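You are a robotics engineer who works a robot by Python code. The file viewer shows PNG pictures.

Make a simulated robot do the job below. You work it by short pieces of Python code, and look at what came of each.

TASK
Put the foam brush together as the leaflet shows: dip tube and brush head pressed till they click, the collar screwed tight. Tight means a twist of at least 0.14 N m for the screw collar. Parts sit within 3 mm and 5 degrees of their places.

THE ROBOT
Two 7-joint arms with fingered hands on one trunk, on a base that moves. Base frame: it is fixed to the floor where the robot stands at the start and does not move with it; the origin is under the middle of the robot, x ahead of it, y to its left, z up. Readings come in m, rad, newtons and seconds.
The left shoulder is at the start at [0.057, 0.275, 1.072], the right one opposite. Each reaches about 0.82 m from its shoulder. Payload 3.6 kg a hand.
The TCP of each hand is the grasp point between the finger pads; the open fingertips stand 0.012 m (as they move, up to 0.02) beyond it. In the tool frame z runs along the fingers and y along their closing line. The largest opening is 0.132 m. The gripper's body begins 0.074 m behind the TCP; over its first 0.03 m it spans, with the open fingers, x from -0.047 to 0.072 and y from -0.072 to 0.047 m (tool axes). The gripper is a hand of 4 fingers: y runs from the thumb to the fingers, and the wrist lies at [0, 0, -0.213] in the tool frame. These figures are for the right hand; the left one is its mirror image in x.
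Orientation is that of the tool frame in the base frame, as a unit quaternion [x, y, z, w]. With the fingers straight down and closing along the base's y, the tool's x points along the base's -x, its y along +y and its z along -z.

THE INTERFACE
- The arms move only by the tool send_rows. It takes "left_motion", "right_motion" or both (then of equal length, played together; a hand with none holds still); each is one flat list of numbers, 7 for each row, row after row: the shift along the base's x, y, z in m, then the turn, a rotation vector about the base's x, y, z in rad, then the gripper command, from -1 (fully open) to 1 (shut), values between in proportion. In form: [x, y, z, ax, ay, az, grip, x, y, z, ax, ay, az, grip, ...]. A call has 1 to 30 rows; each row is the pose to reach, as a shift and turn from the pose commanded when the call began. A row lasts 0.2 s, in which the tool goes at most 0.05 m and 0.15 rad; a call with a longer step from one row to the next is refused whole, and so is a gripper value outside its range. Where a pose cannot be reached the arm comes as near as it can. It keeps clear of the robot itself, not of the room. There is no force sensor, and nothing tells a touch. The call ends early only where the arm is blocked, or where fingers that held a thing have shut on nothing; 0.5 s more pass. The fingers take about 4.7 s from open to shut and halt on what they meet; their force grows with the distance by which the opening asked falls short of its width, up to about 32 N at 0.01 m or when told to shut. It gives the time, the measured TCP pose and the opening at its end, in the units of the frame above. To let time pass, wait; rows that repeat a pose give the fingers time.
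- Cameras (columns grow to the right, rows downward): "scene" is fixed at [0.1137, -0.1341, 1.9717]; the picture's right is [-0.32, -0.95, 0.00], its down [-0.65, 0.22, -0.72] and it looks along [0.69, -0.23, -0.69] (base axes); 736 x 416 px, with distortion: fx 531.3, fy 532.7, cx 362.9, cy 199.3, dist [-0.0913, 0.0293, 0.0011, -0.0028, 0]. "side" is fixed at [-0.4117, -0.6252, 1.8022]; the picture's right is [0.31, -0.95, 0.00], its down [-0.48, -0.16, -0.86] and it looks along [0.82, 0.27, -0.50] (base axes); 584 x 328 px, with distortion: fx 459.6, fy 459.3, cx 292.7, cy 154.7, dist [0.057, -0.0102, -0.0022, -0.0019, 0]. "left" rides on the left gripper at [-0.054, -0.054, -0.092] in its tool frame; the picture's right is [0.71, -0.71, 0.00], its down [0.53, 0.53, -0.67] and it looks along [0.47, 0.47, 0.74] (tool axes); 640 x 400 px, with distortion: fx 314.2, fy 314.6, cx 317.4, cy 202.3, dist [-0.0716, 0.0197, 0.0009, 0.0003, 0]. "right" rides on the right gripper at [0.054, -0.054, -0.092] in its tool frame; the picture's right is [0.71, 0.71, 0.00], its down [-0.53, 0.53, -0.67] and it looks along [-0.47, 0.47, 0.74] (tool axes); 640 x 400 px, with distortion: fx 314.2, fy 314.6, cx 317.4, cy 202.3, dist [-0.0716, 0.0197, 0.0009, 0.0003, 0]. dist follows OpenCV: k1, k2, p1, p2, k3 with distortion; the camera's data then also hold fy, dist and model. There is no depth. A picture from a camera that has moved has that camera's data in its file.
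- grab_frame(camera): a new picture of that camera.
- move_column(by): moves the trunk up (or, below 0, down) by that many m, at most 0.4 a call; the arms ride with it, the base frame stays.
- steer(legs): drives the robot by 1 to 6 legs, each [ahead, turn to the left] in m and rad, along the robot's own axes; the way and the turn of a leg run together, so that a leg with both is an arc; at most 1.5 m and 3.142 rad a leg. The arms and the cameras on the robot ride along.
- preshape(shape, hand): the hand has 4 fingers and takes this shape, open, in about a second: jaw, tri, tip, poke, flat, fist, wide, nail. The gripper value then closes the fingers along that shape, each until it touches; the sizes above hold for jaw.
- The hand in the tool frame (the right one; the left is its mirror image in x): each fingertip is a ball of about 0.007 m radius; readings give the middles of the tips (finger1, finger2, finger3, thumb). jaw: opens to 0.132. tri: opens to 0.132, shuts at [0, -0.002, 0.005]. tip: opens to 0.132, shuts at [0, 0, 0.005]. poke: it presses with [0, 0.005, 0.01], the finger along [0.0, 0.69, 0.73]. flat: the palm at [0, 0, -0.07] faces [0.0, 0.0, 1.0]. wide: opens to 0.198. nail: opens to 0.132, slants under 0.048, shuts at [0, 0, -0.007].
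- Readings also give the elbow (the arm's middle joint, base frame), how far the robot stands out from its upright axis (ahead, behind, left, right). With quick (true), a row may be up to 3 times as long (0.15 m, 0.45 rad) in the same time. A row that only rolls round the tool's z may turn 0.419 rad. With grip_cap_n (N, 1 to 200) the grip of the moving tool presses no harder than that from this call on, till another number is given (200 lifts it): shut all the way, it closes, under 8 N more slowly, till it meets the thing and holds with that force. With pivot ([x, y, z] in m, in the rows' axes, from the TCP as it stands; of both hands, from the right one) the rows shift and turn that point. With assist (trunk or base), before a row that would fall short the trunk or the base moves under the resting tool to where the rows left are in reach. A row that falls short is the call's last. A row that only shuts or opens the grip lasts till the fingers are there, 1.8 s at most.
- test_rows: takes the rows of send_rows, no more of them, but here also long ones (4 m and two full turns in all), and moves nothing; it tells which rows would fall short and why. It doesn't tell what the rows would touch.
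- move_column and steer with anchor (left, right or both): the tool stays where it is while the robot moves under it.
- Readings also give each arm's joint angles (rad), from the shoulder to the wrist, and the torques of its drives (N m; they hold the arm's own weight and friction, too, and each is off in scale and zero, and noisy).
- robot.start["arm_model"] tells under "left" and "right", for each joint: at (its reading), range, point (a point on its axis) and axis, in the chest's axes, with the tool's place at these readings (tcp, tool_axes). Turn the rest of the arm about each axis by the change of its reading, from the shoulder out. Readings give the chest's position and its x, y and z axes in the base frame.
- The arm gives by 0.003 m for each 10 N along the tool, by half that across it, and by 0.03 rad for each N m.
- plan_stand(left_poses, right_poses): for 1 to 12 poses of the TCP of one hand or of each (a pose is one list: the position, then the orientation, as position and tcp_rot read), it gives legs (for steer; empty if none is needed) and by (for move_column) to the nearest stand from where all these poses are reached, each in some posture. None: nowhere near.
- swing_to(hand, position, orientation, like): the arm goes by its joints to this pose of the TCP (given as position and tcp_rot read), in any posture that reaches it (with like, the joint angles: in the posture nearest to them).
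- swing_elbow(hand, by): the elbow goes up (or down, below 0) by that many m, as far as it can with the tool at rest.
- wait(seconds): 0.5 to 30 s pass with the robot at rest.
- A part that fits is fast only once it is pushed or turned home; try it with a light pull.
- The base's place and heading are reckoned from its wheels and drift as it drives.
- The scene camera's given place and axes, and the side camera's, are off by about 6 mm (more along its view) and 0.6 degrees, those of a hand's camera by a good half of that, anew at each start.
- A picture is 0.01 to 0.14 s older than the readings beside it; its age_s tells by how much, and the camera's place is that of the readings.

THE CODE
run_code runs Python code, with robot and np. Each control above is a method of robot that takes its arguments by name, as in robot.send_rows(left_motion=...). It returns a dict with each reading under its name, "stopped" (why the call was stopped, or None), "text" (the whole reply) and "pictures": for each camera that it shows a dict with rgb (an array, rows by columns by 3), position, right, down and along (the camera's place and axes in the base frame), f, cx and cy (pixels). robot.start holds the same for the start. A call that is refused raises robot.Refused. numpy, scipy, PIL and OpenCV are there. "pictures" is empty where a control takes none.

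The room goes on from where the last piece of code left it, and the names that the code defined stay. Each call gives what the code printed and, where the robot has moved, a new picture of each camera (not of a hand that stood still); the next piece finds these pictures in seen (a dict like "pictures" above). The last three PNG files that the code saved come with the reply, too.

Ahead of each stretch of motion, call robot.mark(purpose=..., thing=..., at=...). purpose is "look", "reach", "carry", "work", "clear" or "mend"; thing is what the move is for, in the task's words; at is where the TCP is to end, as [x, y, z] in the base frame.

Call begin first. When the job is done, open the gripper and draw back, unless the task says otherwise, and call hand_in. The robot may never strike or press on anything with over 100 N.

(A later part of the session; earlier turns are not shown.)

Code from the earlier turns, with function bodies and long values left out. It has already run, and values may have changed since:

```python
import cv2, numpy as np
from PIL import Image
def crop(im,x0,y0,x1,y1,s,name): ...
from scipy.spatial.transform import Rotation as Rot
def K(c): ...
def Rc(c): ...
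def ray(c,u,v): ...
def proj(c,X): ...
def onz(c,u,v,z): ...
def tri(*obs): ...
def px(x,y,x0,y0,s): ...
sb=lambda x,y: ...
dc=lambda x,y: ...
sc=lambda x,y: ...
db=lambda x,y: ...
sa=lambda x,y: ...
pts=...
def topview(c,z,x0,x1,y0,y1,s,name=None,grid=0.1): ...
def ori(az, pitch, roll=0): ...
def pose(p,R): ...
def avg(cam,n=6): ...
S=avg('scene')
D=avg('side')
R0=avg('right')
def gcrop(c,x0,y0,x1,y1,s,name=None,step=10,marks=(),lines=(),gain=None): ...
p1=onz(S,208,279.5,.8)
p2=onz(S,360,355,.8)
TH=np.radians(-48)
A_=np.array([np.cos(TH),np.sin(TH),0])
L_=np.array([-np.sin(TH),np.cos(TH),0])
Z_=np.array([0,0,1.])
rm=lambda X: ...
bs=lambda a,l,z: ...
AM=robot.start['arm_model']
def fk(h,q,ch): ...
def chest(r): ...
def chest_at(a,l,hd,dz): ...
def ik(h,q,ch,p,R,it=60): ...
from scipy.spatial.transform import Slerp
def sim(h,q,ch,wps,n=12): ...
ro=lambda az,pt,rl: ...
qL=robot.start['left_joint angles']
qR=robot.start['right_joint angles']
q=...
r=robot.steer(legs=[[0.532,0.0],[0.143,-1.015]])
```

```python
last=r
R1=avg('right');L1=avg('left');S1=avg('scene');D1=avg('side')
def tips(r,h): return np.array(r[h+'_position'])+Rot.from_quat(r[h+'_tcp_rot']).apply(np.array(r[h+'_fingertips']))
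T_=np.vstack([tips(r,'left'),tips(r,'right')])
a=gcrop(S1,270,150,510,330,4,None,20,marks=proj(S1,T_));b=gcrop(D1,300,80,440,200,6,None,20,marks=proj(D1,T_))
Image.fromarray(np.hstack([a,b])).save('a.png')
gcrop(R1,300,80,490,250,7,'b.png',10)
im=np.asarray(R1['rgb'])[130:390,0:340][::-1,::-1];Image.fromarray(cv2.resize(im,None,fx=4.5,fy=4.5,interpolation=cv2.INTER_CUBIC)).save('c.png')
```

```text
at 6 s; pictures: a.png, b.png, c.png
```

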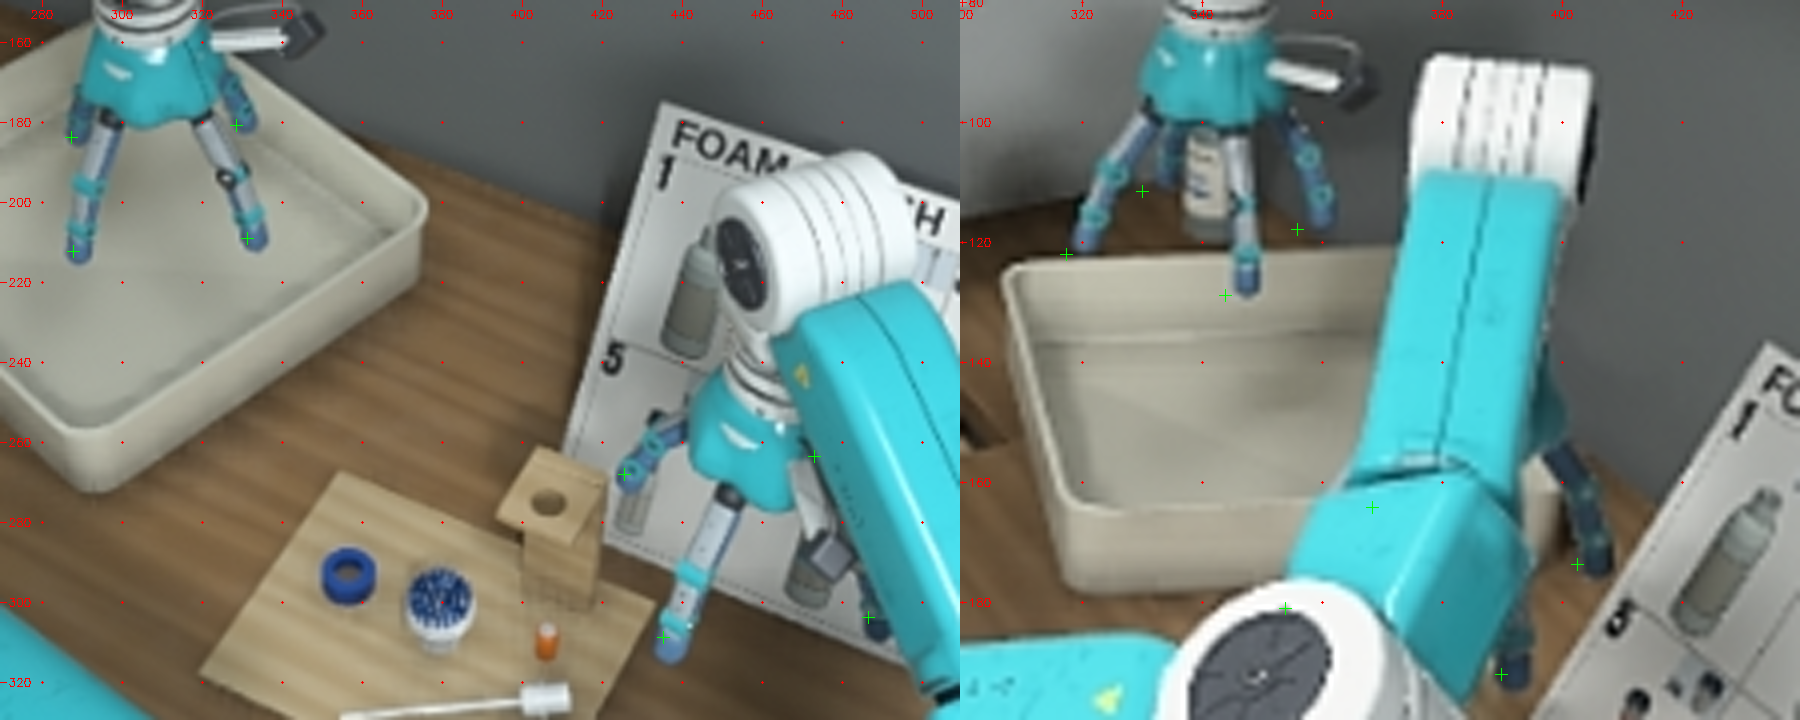

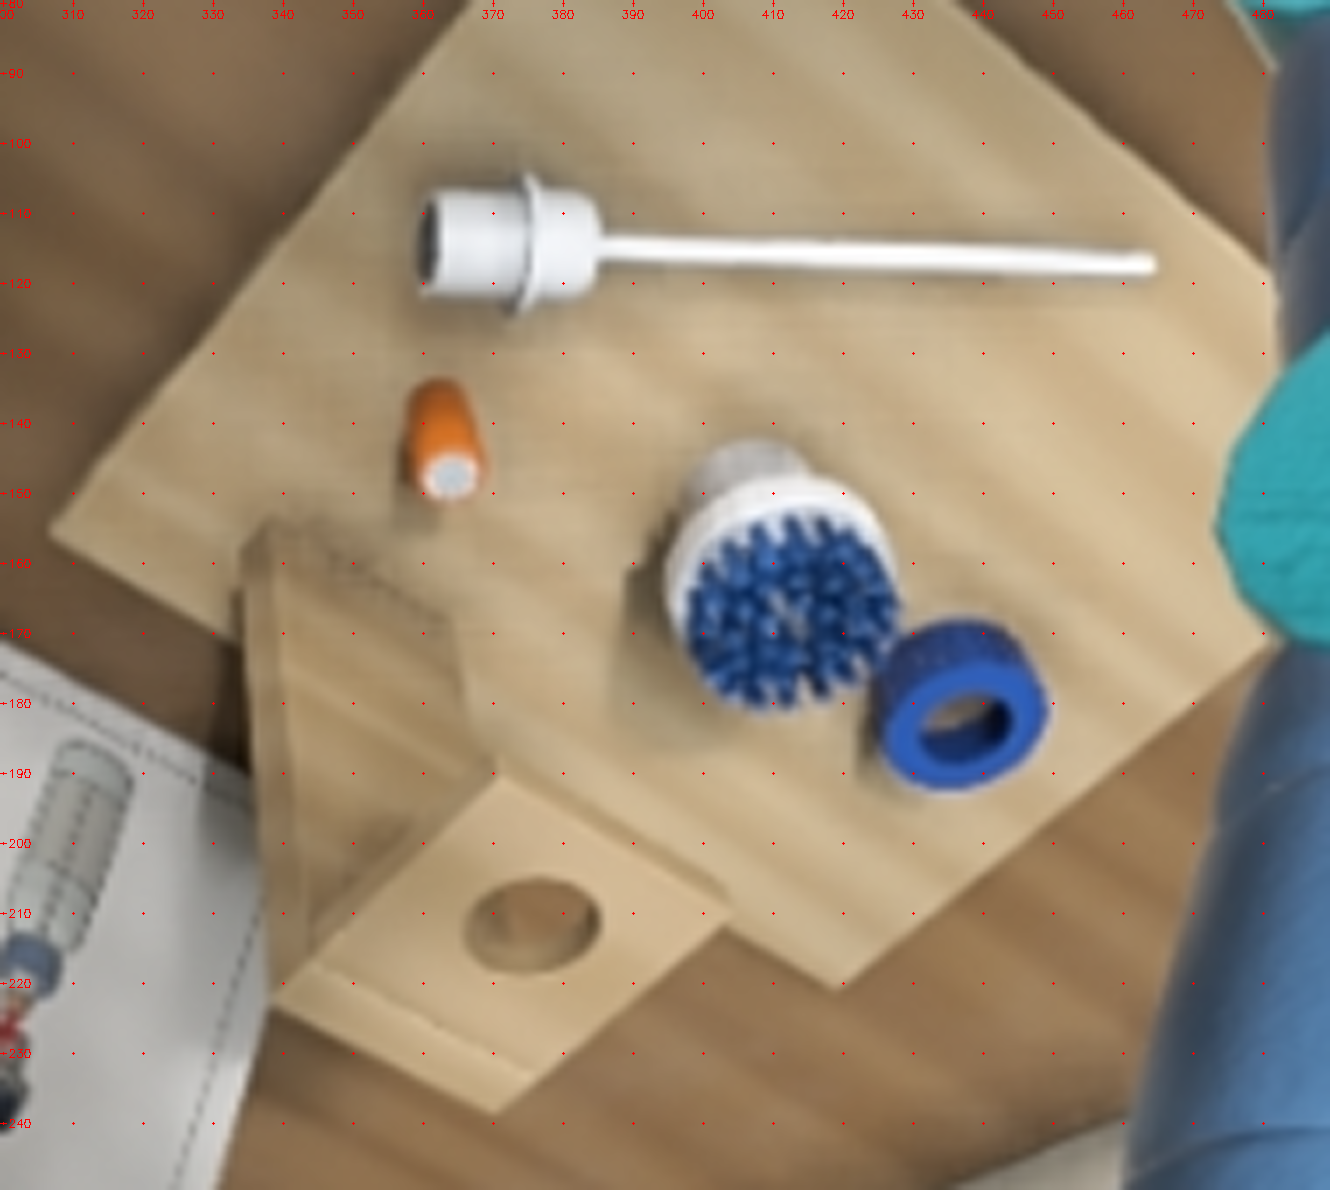

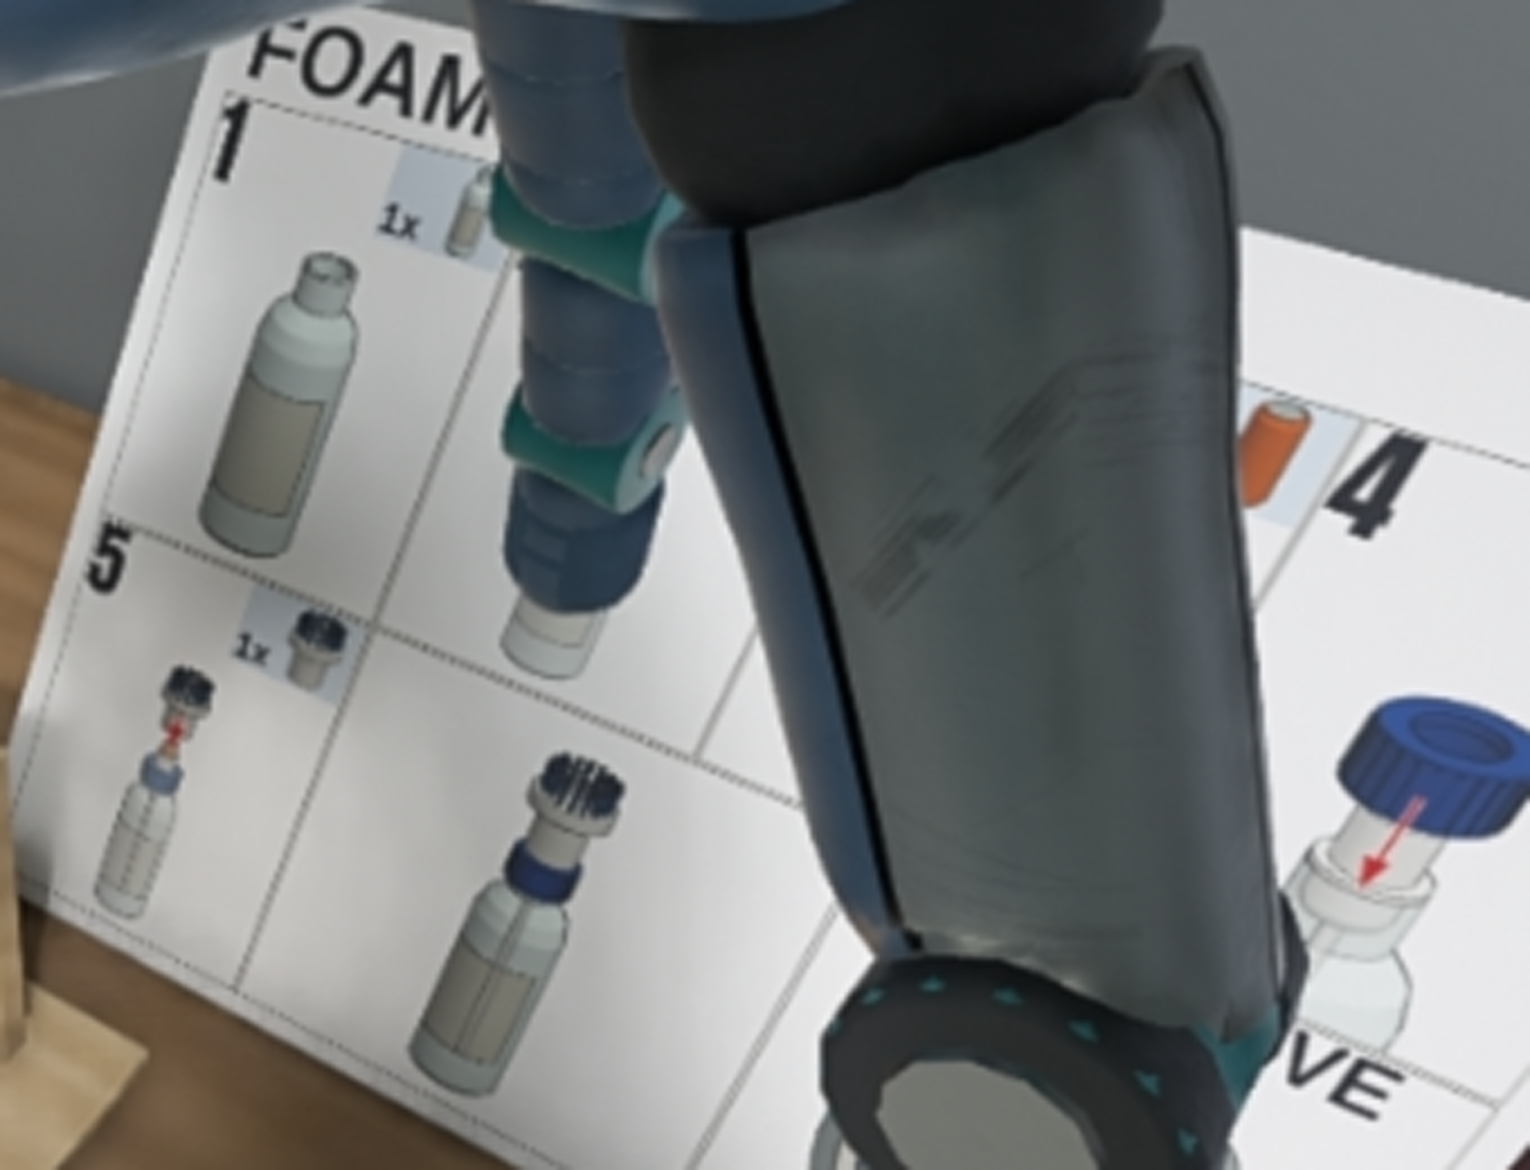

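```python
from scipy.interpolate import PchipInterpolator
CMD={}
def sync(r,hs=('left','right')):
    for h in hs: CMD[h]=[np.array(r[h+'_position'],float),Rot.from_quat(r[h+'_tcp_rot']),CMD[h][2] if h in CMD else -1.]
sync(last)
gw=lambda w:float(np.clip(1-2*w/0.132,-1,1))
def mkrows(h,wps,v=0.035,w=0.12,ease=True,n=None):
    p0,R0_,g0=CMD[h];ps=[p0];Rs=[R0_];gs=[g0]
    for wp in wps:
        ps.append(np.array(wp[0],float) if wp[0] is not None else ps[-1]);Rs.append(wp[1] if len(wp)>1 and wp[1] is not None else Rs[-1]);gs.append(wp[2] if len(wp)>2 and wp[2] is not None else gs[-1])
    ts=np.r_[0,np.cumsum([max(np.linalg.norm(ps[i+1]-ps[i])/v,(Rs[i+1]*Rs[i].inv()).magnitude()/w,abs(gs[i+1]-gs[i])/0.09,1e-3) for i in range(len(ps)-1)])]
    F=PchipInterpolator(ts,np.array(ps)@np.array([A_,L_,Z_]).T);SL=Slerp(ts,Rot.concatenate(Rs))
    N=n or int(np.ceil(ts[-1]))+(2 if ease and ts[-1]>2 else 0)
    while True:
        sp=np.ones(N)
        if ease and N>=5: sp[0]=sp[-1]=.35;sp[1]=sp[-2]=.72
        t=np.minimum(np.cumsum(sp)/sp.sum()*ts[-1],ts[-1])
        pp=F(t)@np.array([A_,L_,Z_]);RR=SL(t);gg=np.interp(t,ts,gs)
        dp=np.linalg.norm(np.diff(np.vstack([p0,pp]),axis=0),axis=1).max()
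        allR=Rot.concatenate([R0_,RR]);dr=(allR[1:]*allR[:-1].inv()).magnitude().max()
        if dp<0.049 and dr<max(0.147,w*1.02):break
        N+=1
    return [(pp[i],RR[i],gg[i]) for i in range(N)]
def flat(h,rows):
    p0,R0_,_=CMD[h];out=[];prev=np.zeros(3)
    for p,R,g in rows:
        rv=(R*R0_.inv()).as_rotvec();n=np.linalg.norm(rv)
        if n>1e-6:
            alt=rv*(1-2*np.pi/n)
            if np.linalg.norm(alt-prev)<np.linalg.norm(rv-prev):rv=alt
        prev=rv;out+=[float(x) for x in np.r_[p-p0,rv,g]]
    return out
def rep(r,h):
    p=np.array(r[h+'_position']);R=Rot.from_quat(r[h+'_tcp_rot'])
    print(h,'t',r['t'],'stop',r['stopped'],'pos',rm(p),'err mm',(rm(p-CMD[h][0])*1e3).round(1),'rot err',rm(np.degrees((R*CMD[h][1].inv()).as_rotvec())).round(2),'w',r[h+'_width'],'\n   q',r[h+'_joint angles'],'elbow',rm(np.array(r[h+'_elbow'])).round(3),'chest',rm(np.array(r['chest position'])).round(3))
def go(h,rows,**kw):
    global last
    k=int(np.ceil(len(rows)/30));m=int(np.ceil(len(rows)/k))
    for i in range(0,len(rows),m):
        part=rows[i:i+m];r=robot.send_rows(**{h+'_motion':flat(h,part)},**kw);last=r
        CMD[h]=list(part[-1]);rep(r,h)
        extra=[l for l in r['text'].split('\n') if l.split(':')[0] not in robot.start]
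        if extra: print('  !!',extra)
        if r['stopped']: sync(r,(h,));break
    return r
def test(h,rows):
    st=int(np.ceil(len(rows)/30));rr=rows[::-1][::st][::-1]
    print(len(rows),'rows:',robot.test_rows(**{h+'_motion':flat(h,rr)})['text'])
def simrows(h,rows,every=3,q=None):
    q=last[h+'_joint angles'] if q is None else q;ch=chest(last)
    for i,(p,R,g) in enumerate(rows):
        q,e=ik(h,q,ch,p,R);P_=fk(h,q,ch)[0]
        if i%every==every-1 or i==len(rows)-1:print(i,rm(p).round(3),q.round(2),'e %.3f'%e,'elb',rm(P_[3]).round(3),'wr',rm(P_[5]).round(3))
    return q
rows=mkrows('left',[(bs(1.07,.84,1.04),ro(-5,50,28)),(bs(1.125,1.01,.97),ro(10,20,45))])
simrows('left',rows);test('left',rows)
test('left',mkrows('left',[(bs(1.07,.84,1.04),ro(-5,50,28)),(bs(1.125,1.01,.97),ro(10,20,45)),(bs(1.23,1.06,.875),ro(10,15,45))]))
```

```text
2 [0.976 0.64  1.078] [ 1.78  1.09 -1.    1.77 -1.33  1.9  -0.54] e 0.000 elb [0.855 0.891 1.176] wr [0.941 0.638 1.288]
5 [1.023 0.732 1.064] [ 1.62  1.38 -0.95  1.91 -1.55  1.71 -0.9 ] e 0.000 elb [0.805 0.968 1.156] wr [0.938 0.732 1.259]
8 [1.064 0.824 1.044] [ 1.38  1.68 -0.92  1.97 -1.67  1.29 -1.25] e 0.000 elb [0.728 1.027 1.147] wr [0.934 0.834 1.212]
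11 [1.097 0.916 1.015] [ 1.16  1.87 -1.01  1.99 -1.99  0.84 -1.25] e 0.000 elb [0.675 1.045 1.153] wr [0.928 0.905 1.143]
14 [1.122 0.999 0.975] [ 0.95  1.9  -1.14  1.9  -2.74  0.54 -0.74] e 0.000 elb [0.666 1.05  1.146] wr [0.928 0.967 1.055]
15 [1.125 1.01  0.97 ] [ 0.75  1.89 -0.98  1.87 -2.85  0.52 -0.64] e 0.000 elb [0.667 1.051 1.141] wr [0.928 0.975 1.043]
16 rows: every row is in reach
left fingertips at the last pose, as now bent (base frame): [[1.488, -0.215, 1.018], [1.552, -0.134, 1.018], [1.524, -0.112, 0.921], [1.461, -0.193, 0.921]]
21 rows: every row is in reach
left fingertips at the last pose, as now bent (base frame): [[1.593, -0.257, 0.925], [1.656, -0.176, 0.925], [1.635, -0.159, 0.825], [1.572, -0.24, 0.825]]
at 6 s; pictures: scene, side
```

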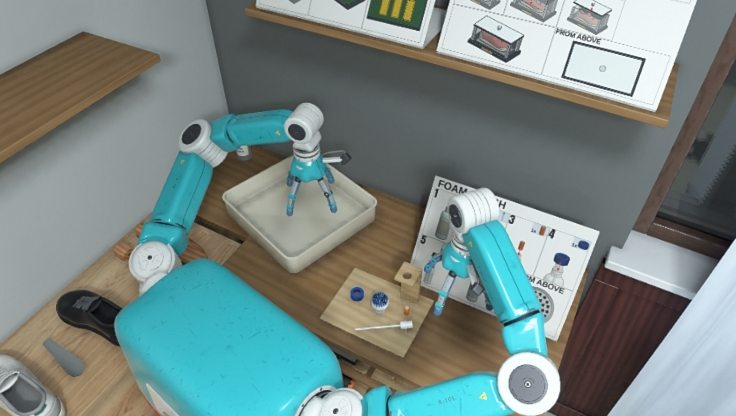

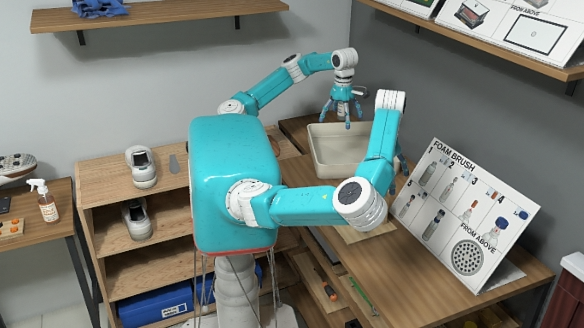

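```python
rows=mkrows('left',[(bs(1.12,.82,1.05),ro(-5,48,28)),(bs(1.155,1.02,.965),ro(13,20,45))])
simrows('left',rows)
robot.mark(purpose='reach',thing='bottle',at=list(bs(1.228,1.058,.872)))
r=go('left',rows);print(r['text'])
```

```text
2 [0.997 0.631 1.079] [ 1.8   1.04 -1.02  1.68 -1.38  1.9  -0.59] e 0.000 elb [0.862 0.876 1.176] wr [0.961 0.628 1.288]
5 [1.066 0.713 1.069] [ 1.67  1.26 -1.    1.73 -1.62  1.7  -0.96] e 0.000 elb [0.832 0.938 1.157] wr [0.979 0.712 1.263]
8 [1.113 0.799 1.054] [ 1.47  1.5  -0.97  1.79 -1.75  1.34 -1.26] e 0.000 elb [0.778 0.998 1.139] wr [0.981 0.808 1.22 ]
11 [1.138 0.889 1.029] [ 1.26  1.69 -1.    1.84 -1.98  0.99 -1.31] e 0.000 elb [0.727 1.031 1.135] wr [0.972 0.879 1.161]
14 [1.154 0.985 0.984] [ 1.02  1.78 -1.08  1.8  -2.49  0.64 -0.99] e 0.000 elb [0.697 1.045 1.128] wr [0.964 0.948 1.073]
16 [1.155 1.02  0.965] [ 0.9   1.78 -1.09  1.75 -2.78  0.57 -0.75] e 0.000 elb [0.693 1.048 1.121] wr [0.96  0.975 1.038]
left t 10.8 stop None pos [1.1552 1.0198 0.9681] err mm [ 0.2 -0.2  3.1] rot err [-0.11  0.07 -0.26] w 0.1319 
   q [0.934, 1.792, -1.107, 1.754, -2.765, 0.559, -0.764] elbow [0.69  1.047 1.12 ] chest [0.508 0.49  1.049]
  !! ["left joints allow a turn about the tool's z of: [2.269, -5.585]"]
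t: 10.8
left_position: [1.5309, -0.1761, 0.9681]
left_tcp_rot: [0.528, 0.627, 0.048, 0.571]
left_width: 0.1319
left_shape: jaw
left_fingertips: [[-0.0733, 0.0, 0.0057], [0.0007, 0.0729, 0.0049], [0.0727, 0.0001, 0.0049], [-0.0005, -0.0729, 0.0049]]
left_joint angles: [0.934, 1.792, -1.107, 1.754, -2.765, 0.559, -0.764]
left_joint torques: [7.83, 10.33, 5.15, 1.6, -0.21, -0.12, 0.01]
left_elbow: [1.2397, 0.1875, 1.1198]
right_position: [0.674, -0.5196, 1.112]
right_tcp_rot: [0.479, 0.878, 0.001, 0.0]
right_width: 0.1316
right_shape: jaw
right_fingertips: [[0.0721, 0.0, 0.0056], [0.0004, 0.0714, 0.0049], [-0.072, 0.0003, 0.0043], [0.0002, -0.0731, 0.0048]]
right_joint angles: [1.866, 1.29, -1.028, 1.778, -1.054, 1.988, 2.63]
right_joint torques: [11.41, 2.8, 4.43, -2.32, 0.04, -0.03, -0.21]
right_elbow: [0.419, -0.5085, 1.1974]
left joints allow a turn about the tool's z of: [2.269, -5.585]
trunk travel left (down, up): [-0.326, 0.35]
robot x, y, heading: [0.6931, -0.0367, -1.001]
stands out: [0.619, 0.25, 0.696, 0.558]
chest position: [0.7045, -0.0497, 1.0487]
chest axes: [[0.538, -0.8393, -0.0784], [0.8419, 0.5396, -0.0001], [0.0423, -0.066, 0.9969]]
at 11 s; pictures: scene, left, side
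```

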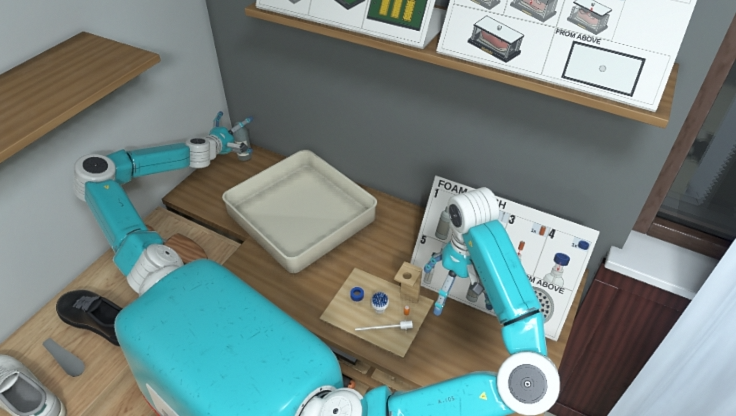

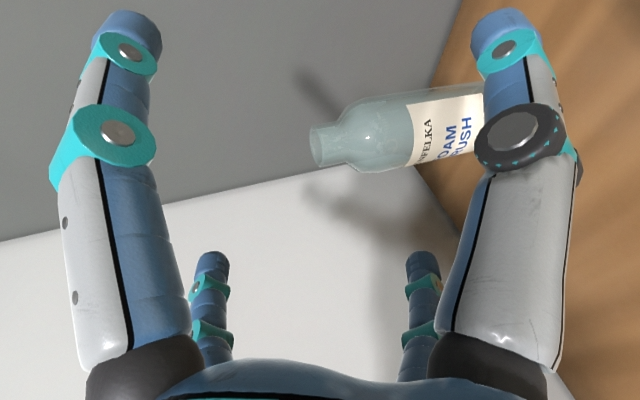

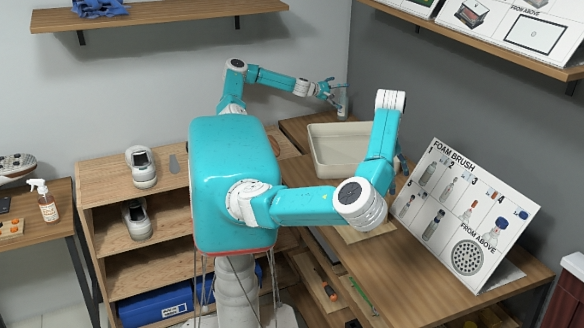

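```python
def shot(h,n=6):
    c=avg(h,n);c['r']={k:v for k,v in last.items() if k not in('pictures','text')};return c
L2=shot('left');S2=avg('scene')
gcrop(L2,295,70,500,190,7,'a.png',10)
def circ(c,r,n=72,ax=Z_):
    ax=np.array(ax,float)/np.linalg.norm(ax);u=np.cross(ax,[1,0,0] if abs(ax[0])<.9 else [0,1,0]);u/=np.linalg.norm(u);v=np.cross(ax,u)
    t=np.linspace(0,2*np.pi,n,endpoint=False);return np.array(c)+r*(np.outer(np.cos(t),u)+np.outer(np.sin(t),v))
X,e=tri((L2,316,147),(S,238,123.5));print(rm(X),e)
X,e=tri((L2,316,147),(S,238-1.8,123.5+.3));print(rm(X),e)
X,e=tri((L2,406,104),(S,246-1.8,140+.3));print(rm(X),e)
X,e=tri((L2,316,147),(R0,30,398.3));print(rm(X),e)
gcrop(S2,190,100,270,170,12,'b.png',10,marks=proj(S2,tips(last,'left')));
```

```text
[1.2341 1.0729 0.9365] [0.0037, 0.0037]
[1.2326 1.0756 0.9361] [0.0007, 0.0007]
[1.2475 1.066  0.8601] [0.0011, 0.0011]
[1.29   1.1265 0.9225] [0.0114, 0.0114]
at 11 s; pictures: a.png, b.png
```

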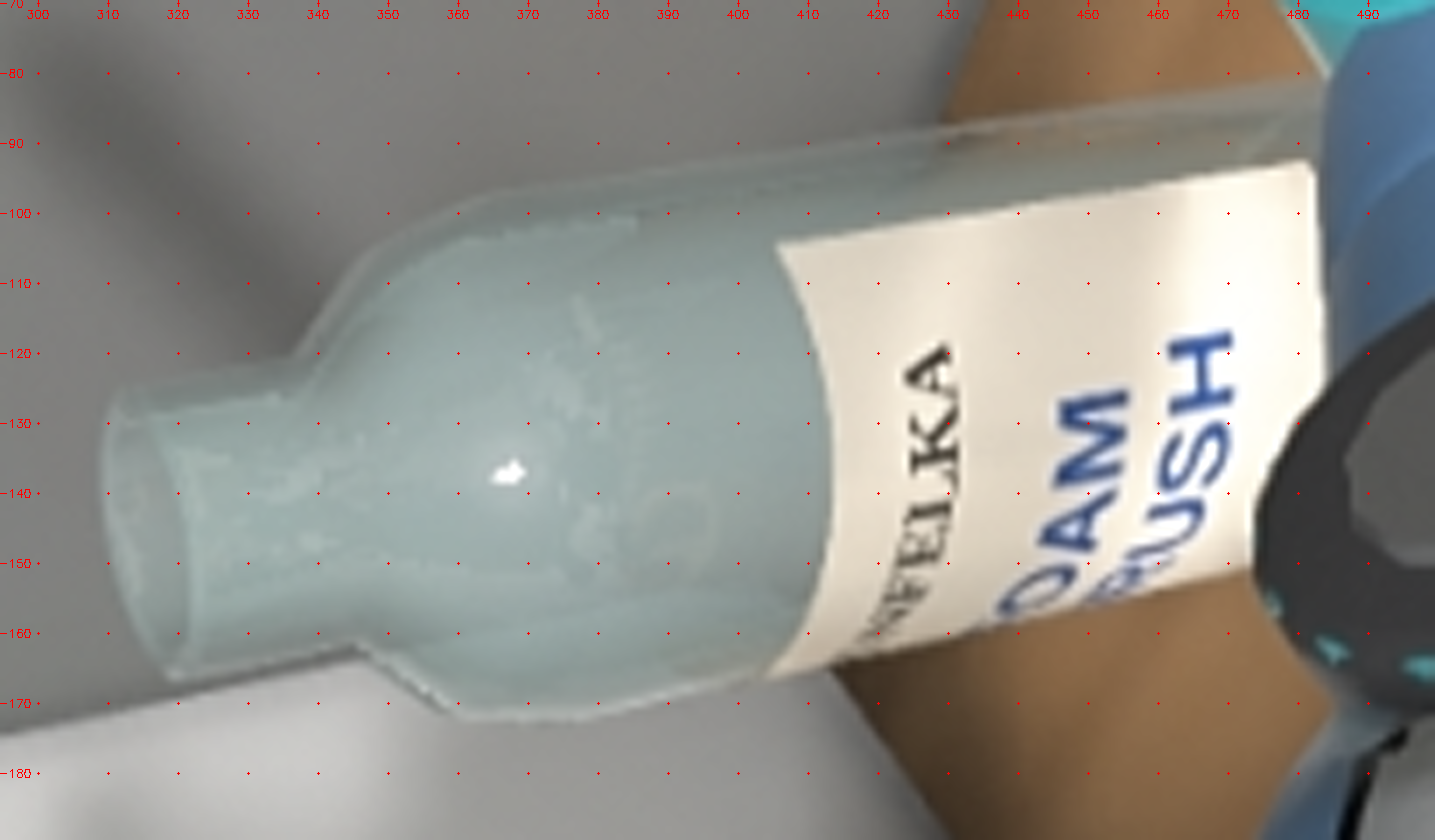

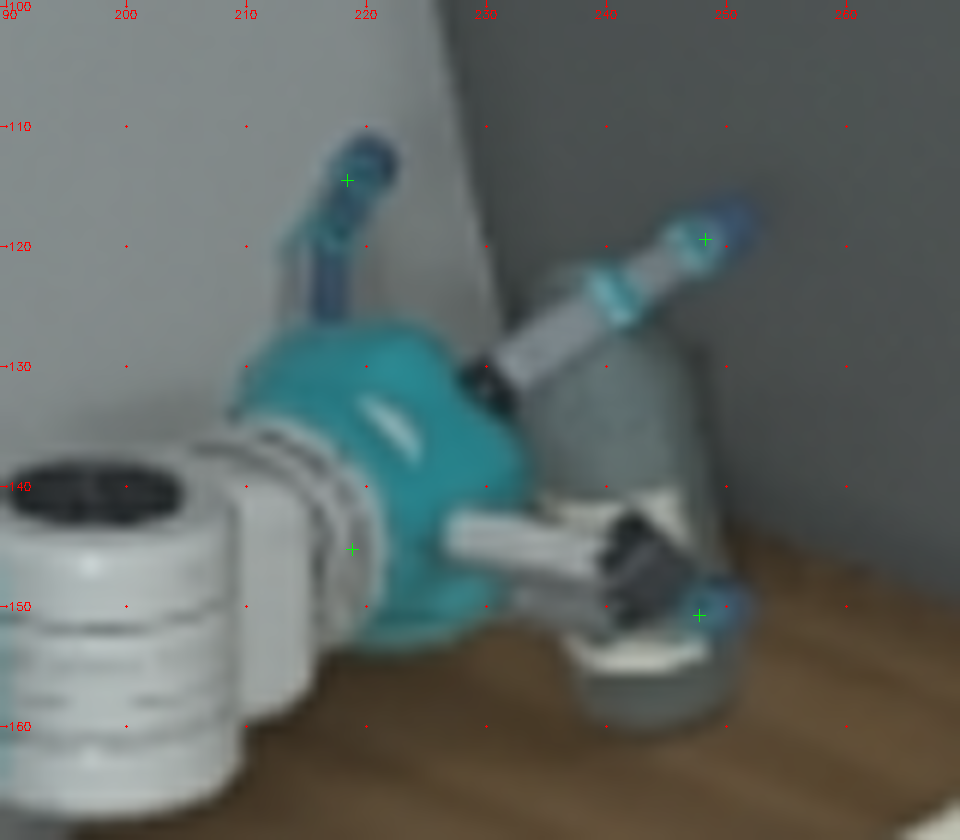

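```python
rows=mkrows('left',[(bs(1.178,1.058,.888),ro(13,15,45))],v=0.025)
simrows('left',rows)
r=go('left',rows)
L3=shot('left')
gcrop(L3,100,80,500,280,4,'a.png',20);
```

```text
2 [1.166 1.039 0.926] [ 0.34  1.54 -0.4   1.63 -2.85  0.56 -0.98] e 0.000 elb [0.69  1.058 1.037] wr [0.969 0.993 0.991]
5 [1.178 1.058 0.888] [ 0.24  1.21 -0.08  1.49 -2.85  0.51 -1.39] e 0.000 elb [0.689 1.038 0.942] wr [0.978 1.012 0.943]
left t 12.5 stop None pos [1.1788 1.0583 0.8892] err mm [0.8 0.3 1.2] rot err [-0.04 -0.09 -0.12] w 0.1319 
   q [0.234, 1.237, -0.105, 1.487, -2.854, 0.492, -1.351] elbow [0.688 1.037 0.948] chest [0.508 0.49  1.049]
  !! ["left joints allow a turn about the tool's z of: [1.571, -6.283]"]
at 13 s; pictures: scene, left, side, a.png
```

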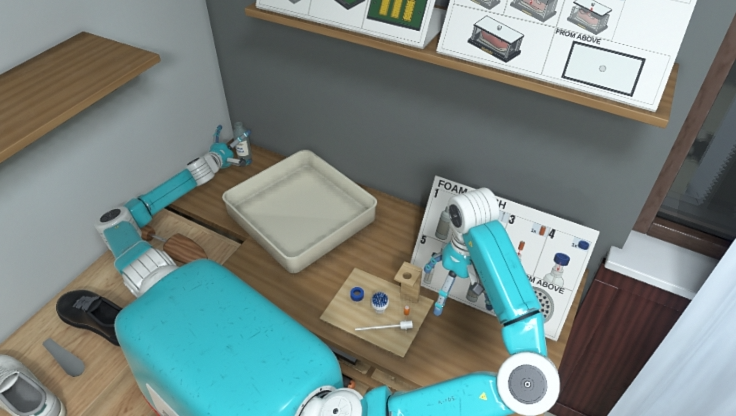

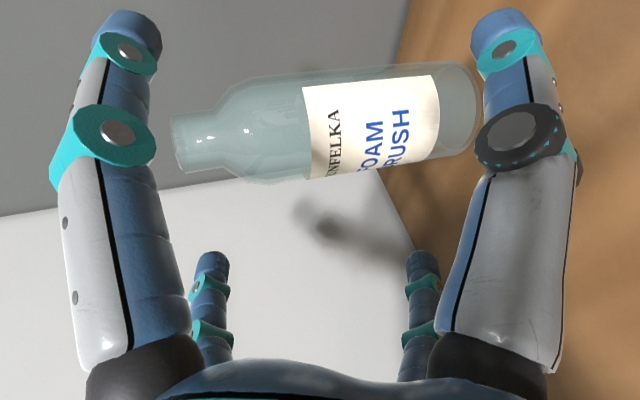

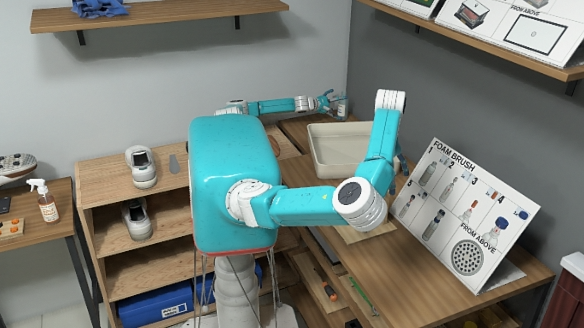

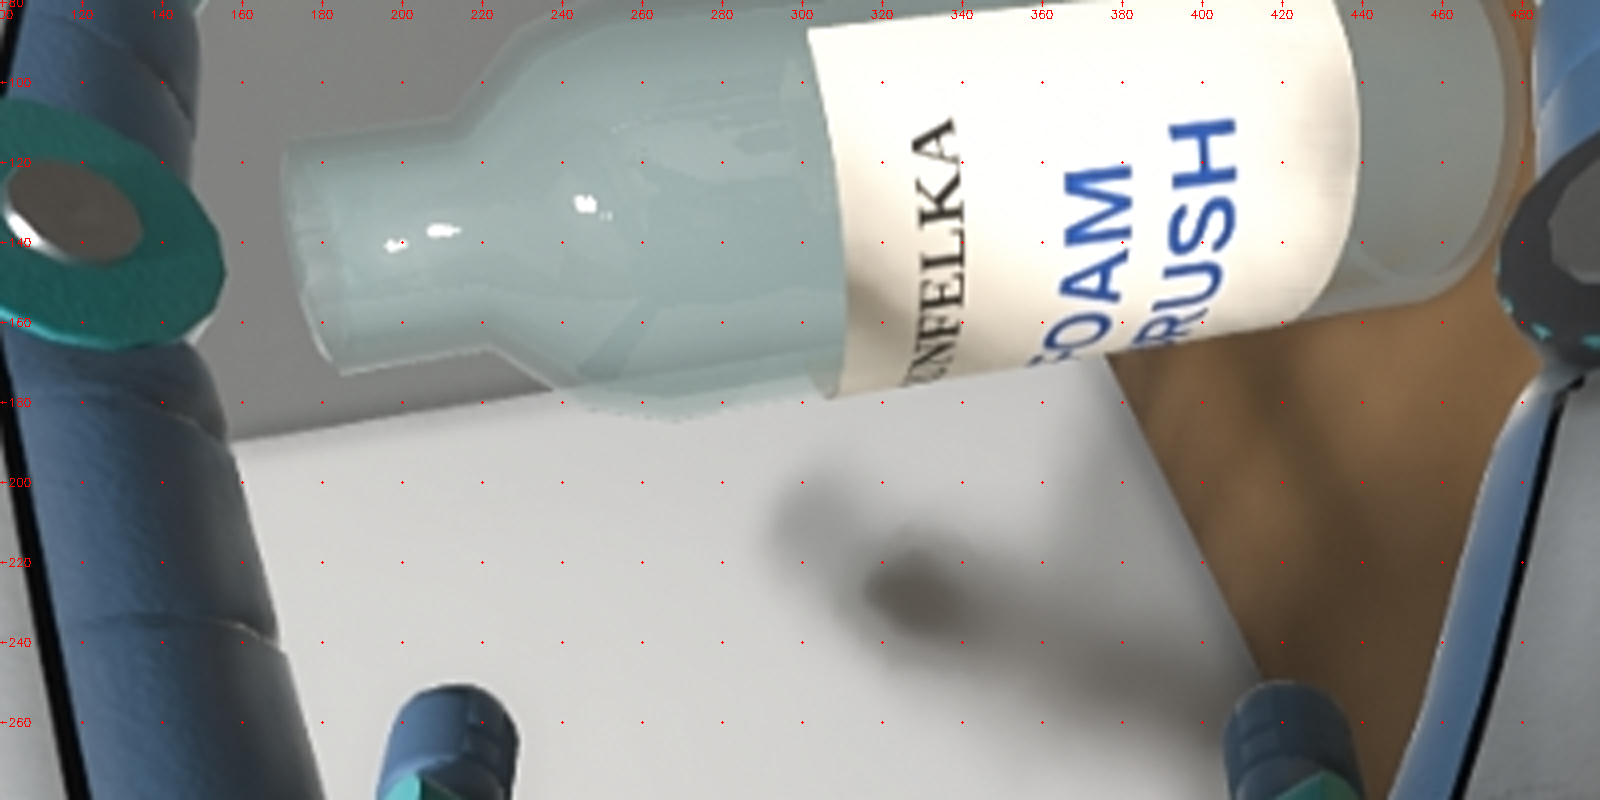

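```python
S3=avg('scene')
Image.fromarray(np.hstack([gcrop(S,90,190,230,310,6),gcrop(S3,90,190,230,310,6)])).save('b.png')
from scipy.optimize import least_squares
def raydist_axis(c,u,v,p,ax=Z_):
    o,d=ray(c,u,v);n=np.cross(d,ax);n/=np.linalg.norm(n)
    s=np.linalg.lstsq(np.array([d,-ax]).T,p-o,rcond=None)[0]
    return float((p-o)@n),float(s[1])
def raydist_circle(c,u,v,p,r,ax=Z_):
    Q=proj(c,circ(p,r,720,ax));return float(np.min(np.linalg.norm(Q-[u,v],axis=1)))
for a,b in [((405.3,104.3),(301.5,87)),((430.5,119),(338,109.5)),((455.5,125),(382.3,120.5)),((470.5,117),(408.3,109)),((316,145.5),(177,145))]:
    X,e=tri((L2,)+a,(L3,)+b);print(rm(X),e)
sil=[(L2,380,95),(L2,410,90.3),(L2,450,85),(L2,478,81.3),(L2,404,166.5),(L2,440,158.5),(L2,472,151),(L3,308,179),(L3,370,168.5),(L3,420,160.5),(L3,450,155)]
for d in(-.005,0,.005,.01):
    o,dd=ray(L3,177,145);X0=tri((L2,316,145.5),(L3,177,145))[0];p=X0+dd*d
    print(rm(p),[round(raydist_axis(*s,p)[0]*1e3,1) for s in sil])
p=X0.copy();p[2]=0
for uv in[(170,117),(185,173),(213,108),(222,166),(246,182),(268,184.5),(457,154)]: print(uv,np.array(raydist_axis(L3,*uv,p)))
gcrop(L3,160,50,500,200,5,'a.png',20,lines=[proj(L3,circ([p[0],p[1],z],r,200)) for z,r in[(.8,.0235),(.9,.0235),(X0[2],.0125)]]);
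```

```text
[1.2192 1.0399 0.8847] [0.0004, 0.0004]
[1.2068 1.0437 0.8723] [0.0005, 0.0005]
[1.203  1.0491 0.8531] [0.0005, 0.0005]
[1.205  1.0464 0.8407] [0.0006, 0.0006]
[1.2216 1.0638 0.9407] [0.0001, 0.0001]
[1.218  1.0605 0.9398] [-24.2, -24.4, -24.1, -24.0, 24.4, 24.5, 24.3, 23.5, 23.3, 23.3, 22.8]
[1.2216 1.0638 0.9407] [-24.4, -24.6, -24.4, -24.3, 25.4, 25.5, 25.3, 24.3, 24.1, 24.0, 23.6]
[1.2253 1.067  0.9417] [-24.7, -24.9, -24.7, -24.6, 26.4, 26.5, 26.3, 25.1, 24.9, 24.8, 24.4]
[1.2289 1.0703 0.9426] [-25.0, -25.2, -24.9, -24.8, 27.4, 27.5, 27.3, 25.9, 25.7, 25.6, 25.2]
(170, 117) [-0.0124  0.941 ]
(185, 173) [0.0127 0.9396]
(213, 108) [-0.0139  0.9222]
(222, 166) [0.0121 0.923 ]
(246, 182) [0.0211 0.9135]
(268, 184.5) [0.0239 0.9037]
(457, 154) [0.0237 0.8019]
at 13 s; pictures: b.png, a.png
```

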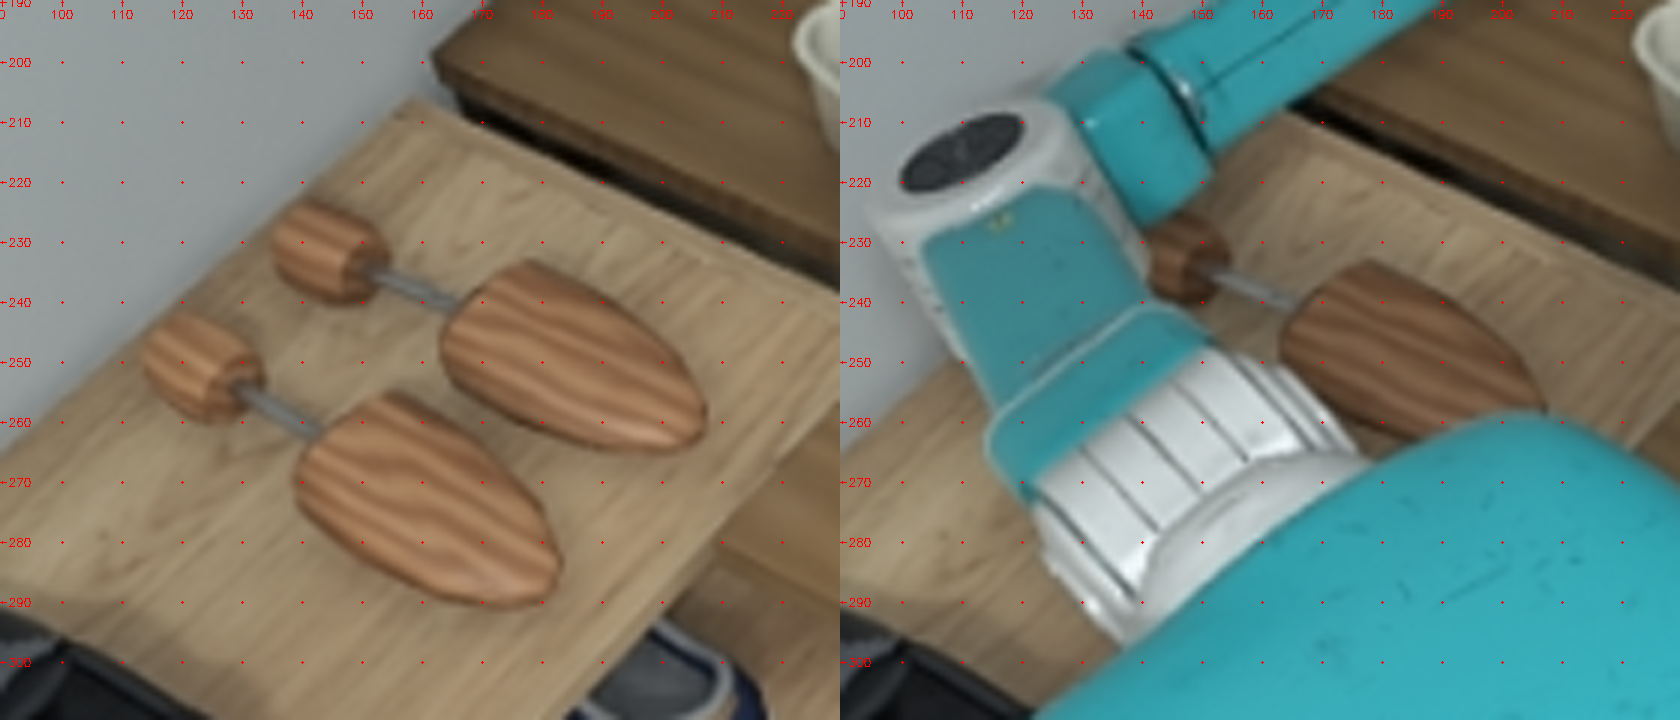

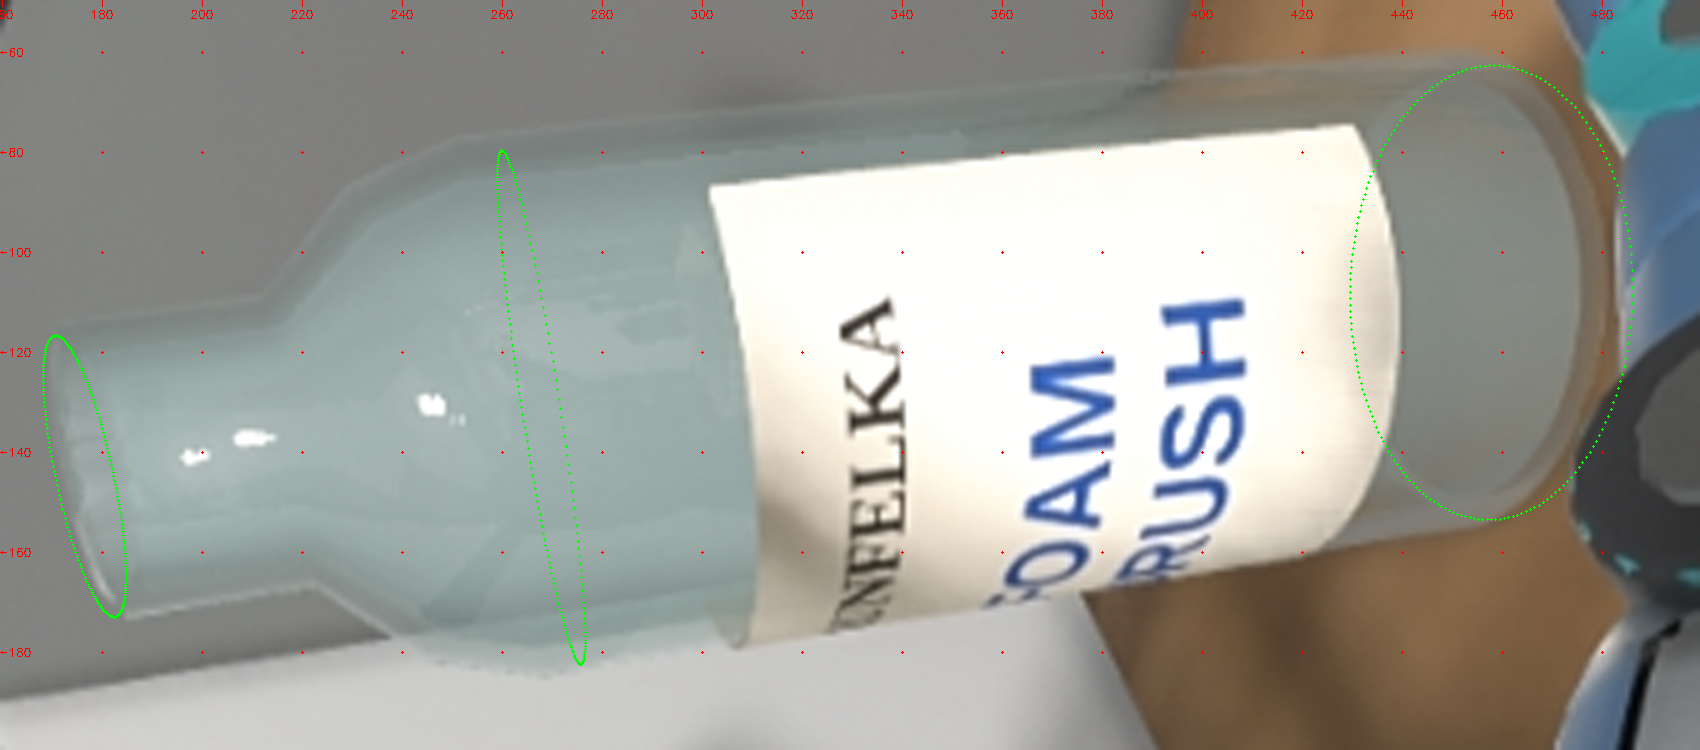

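```python
B0=bs(1.222,1.0635,.864)
for hd,pt in[(13,15),(13,18),(8,15),(5,15),(20,15),(0,15),(5,12)]:
    R=ro(hd,pt,45);p=B0-R.apply([0,0,.010]);print(hd,pt)
    simrows('left',mkrows('left',[(p,R)],v=.012),every=9)
```

```text
13 15
5 [1.213 1.061 0.867] [ 0.39  1.13 -0.18  1.29 -2.85  0.42 -1.46] e 0.000 elb [0.723 1.017 0.93 ] wr [1.012 1.015 0.922]
13 18
5 [1.213 1.061 0.867] [ 0.42  1.2  -0.27  1.29 -2.76  0.45 -1.46] e 0.000 elb [0.726 1.023 0.948] wr [1.015 1.016 0.933]
8 15
5 [1.212 1.062 0.867] [ 0.4   1.23 -0.31  1.25 -2.73  0.28 -1.47] e 0.000 elb [0.721 1.028 0.954] wr [1.009 1.033 0.922]
5 15
5 [1.212 1.063 0.867] [ 0.43  1.28 -0.4   1.22 -2.65  0.19 -1.47] e 0.000 elb [0.722 1.032 0.969] wr [1.008 1.045 0.922]
20 15
5 [1.213 1.06  0.867] [ 0.51  0.58  0.54  1.32 -2.85  0.67 -2.36] e 0.010 elb [0.758 0.905 0.832] wr [1.017 1.    0.921]
0 15
5 [1.212 1.064 0.867] [ 0.52  1.37 -0.64  1.16 -2.52  0.01 -1.46] e 0.000 elb [0.728 1.036 0.996] wr [1.007 1.063 0.922]
5 12
5 [1.212 1.063 0.866] [ 0.39  1.22 -0.3   1.21 -2.75  0.16 -1.46] e 0.000 elb [0.719 1.028 0.95 ] wr [1.005 1.044 0.91 ]
at 13 s; pictures: none, as the robot has not moved
```

```python
RLg=ro(5,16,45);pLg=B0-RLg.apply([0,0,.010])
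r=go('left',mkrows('left',[(pLg,RLg,gw(.112))],v=.012))
L4=shot('left',3)
print(r['left_fingertips'],[rm(t) for t in tips(r,'left')])
gcrop(L4,0,0,640,400,2,'a.png',40,lines=[proj(L4,circ([B0[0],B0[1],z],r_,200)) for z,r_ in[(.803,.0245),(.9,.0245),(.9405,.013)]],marks=proj(L4,tips(r,'left')));
```

```text
left t 14.8 stop None pos [1.2123 1.0623 0.8676] err mm [-0.1 -0.4  0.8] rot err [-0.02  0.05 -0.08] w 0.1115 
   q [0.428, 1.288, -0.384, 1.225, -2.503, 0.208, -1.618] elbow [0.723 1.033 0.975] chest [0.508 0.49  1.049]
  !! ["left joints allow a turn about the tool's z of: [1.92, -6.283]"]
[[-0.0624, 0.0005, 0.0047], [0.0002, 0.0621, 0.006], [0.0622, -0.0002, 0.0044], [0.0001, -0.0623, 0.0053]] [array([1.2328, 1.0201, 0.9091]), array([1.2263, 1.1077, 0.908 ]), array([1.2006, 1.1053, 0.824 ]), array([1.209 , 1.0178, 0.8237])]
at 15 s; pictures: scene, left, side, a.png
```

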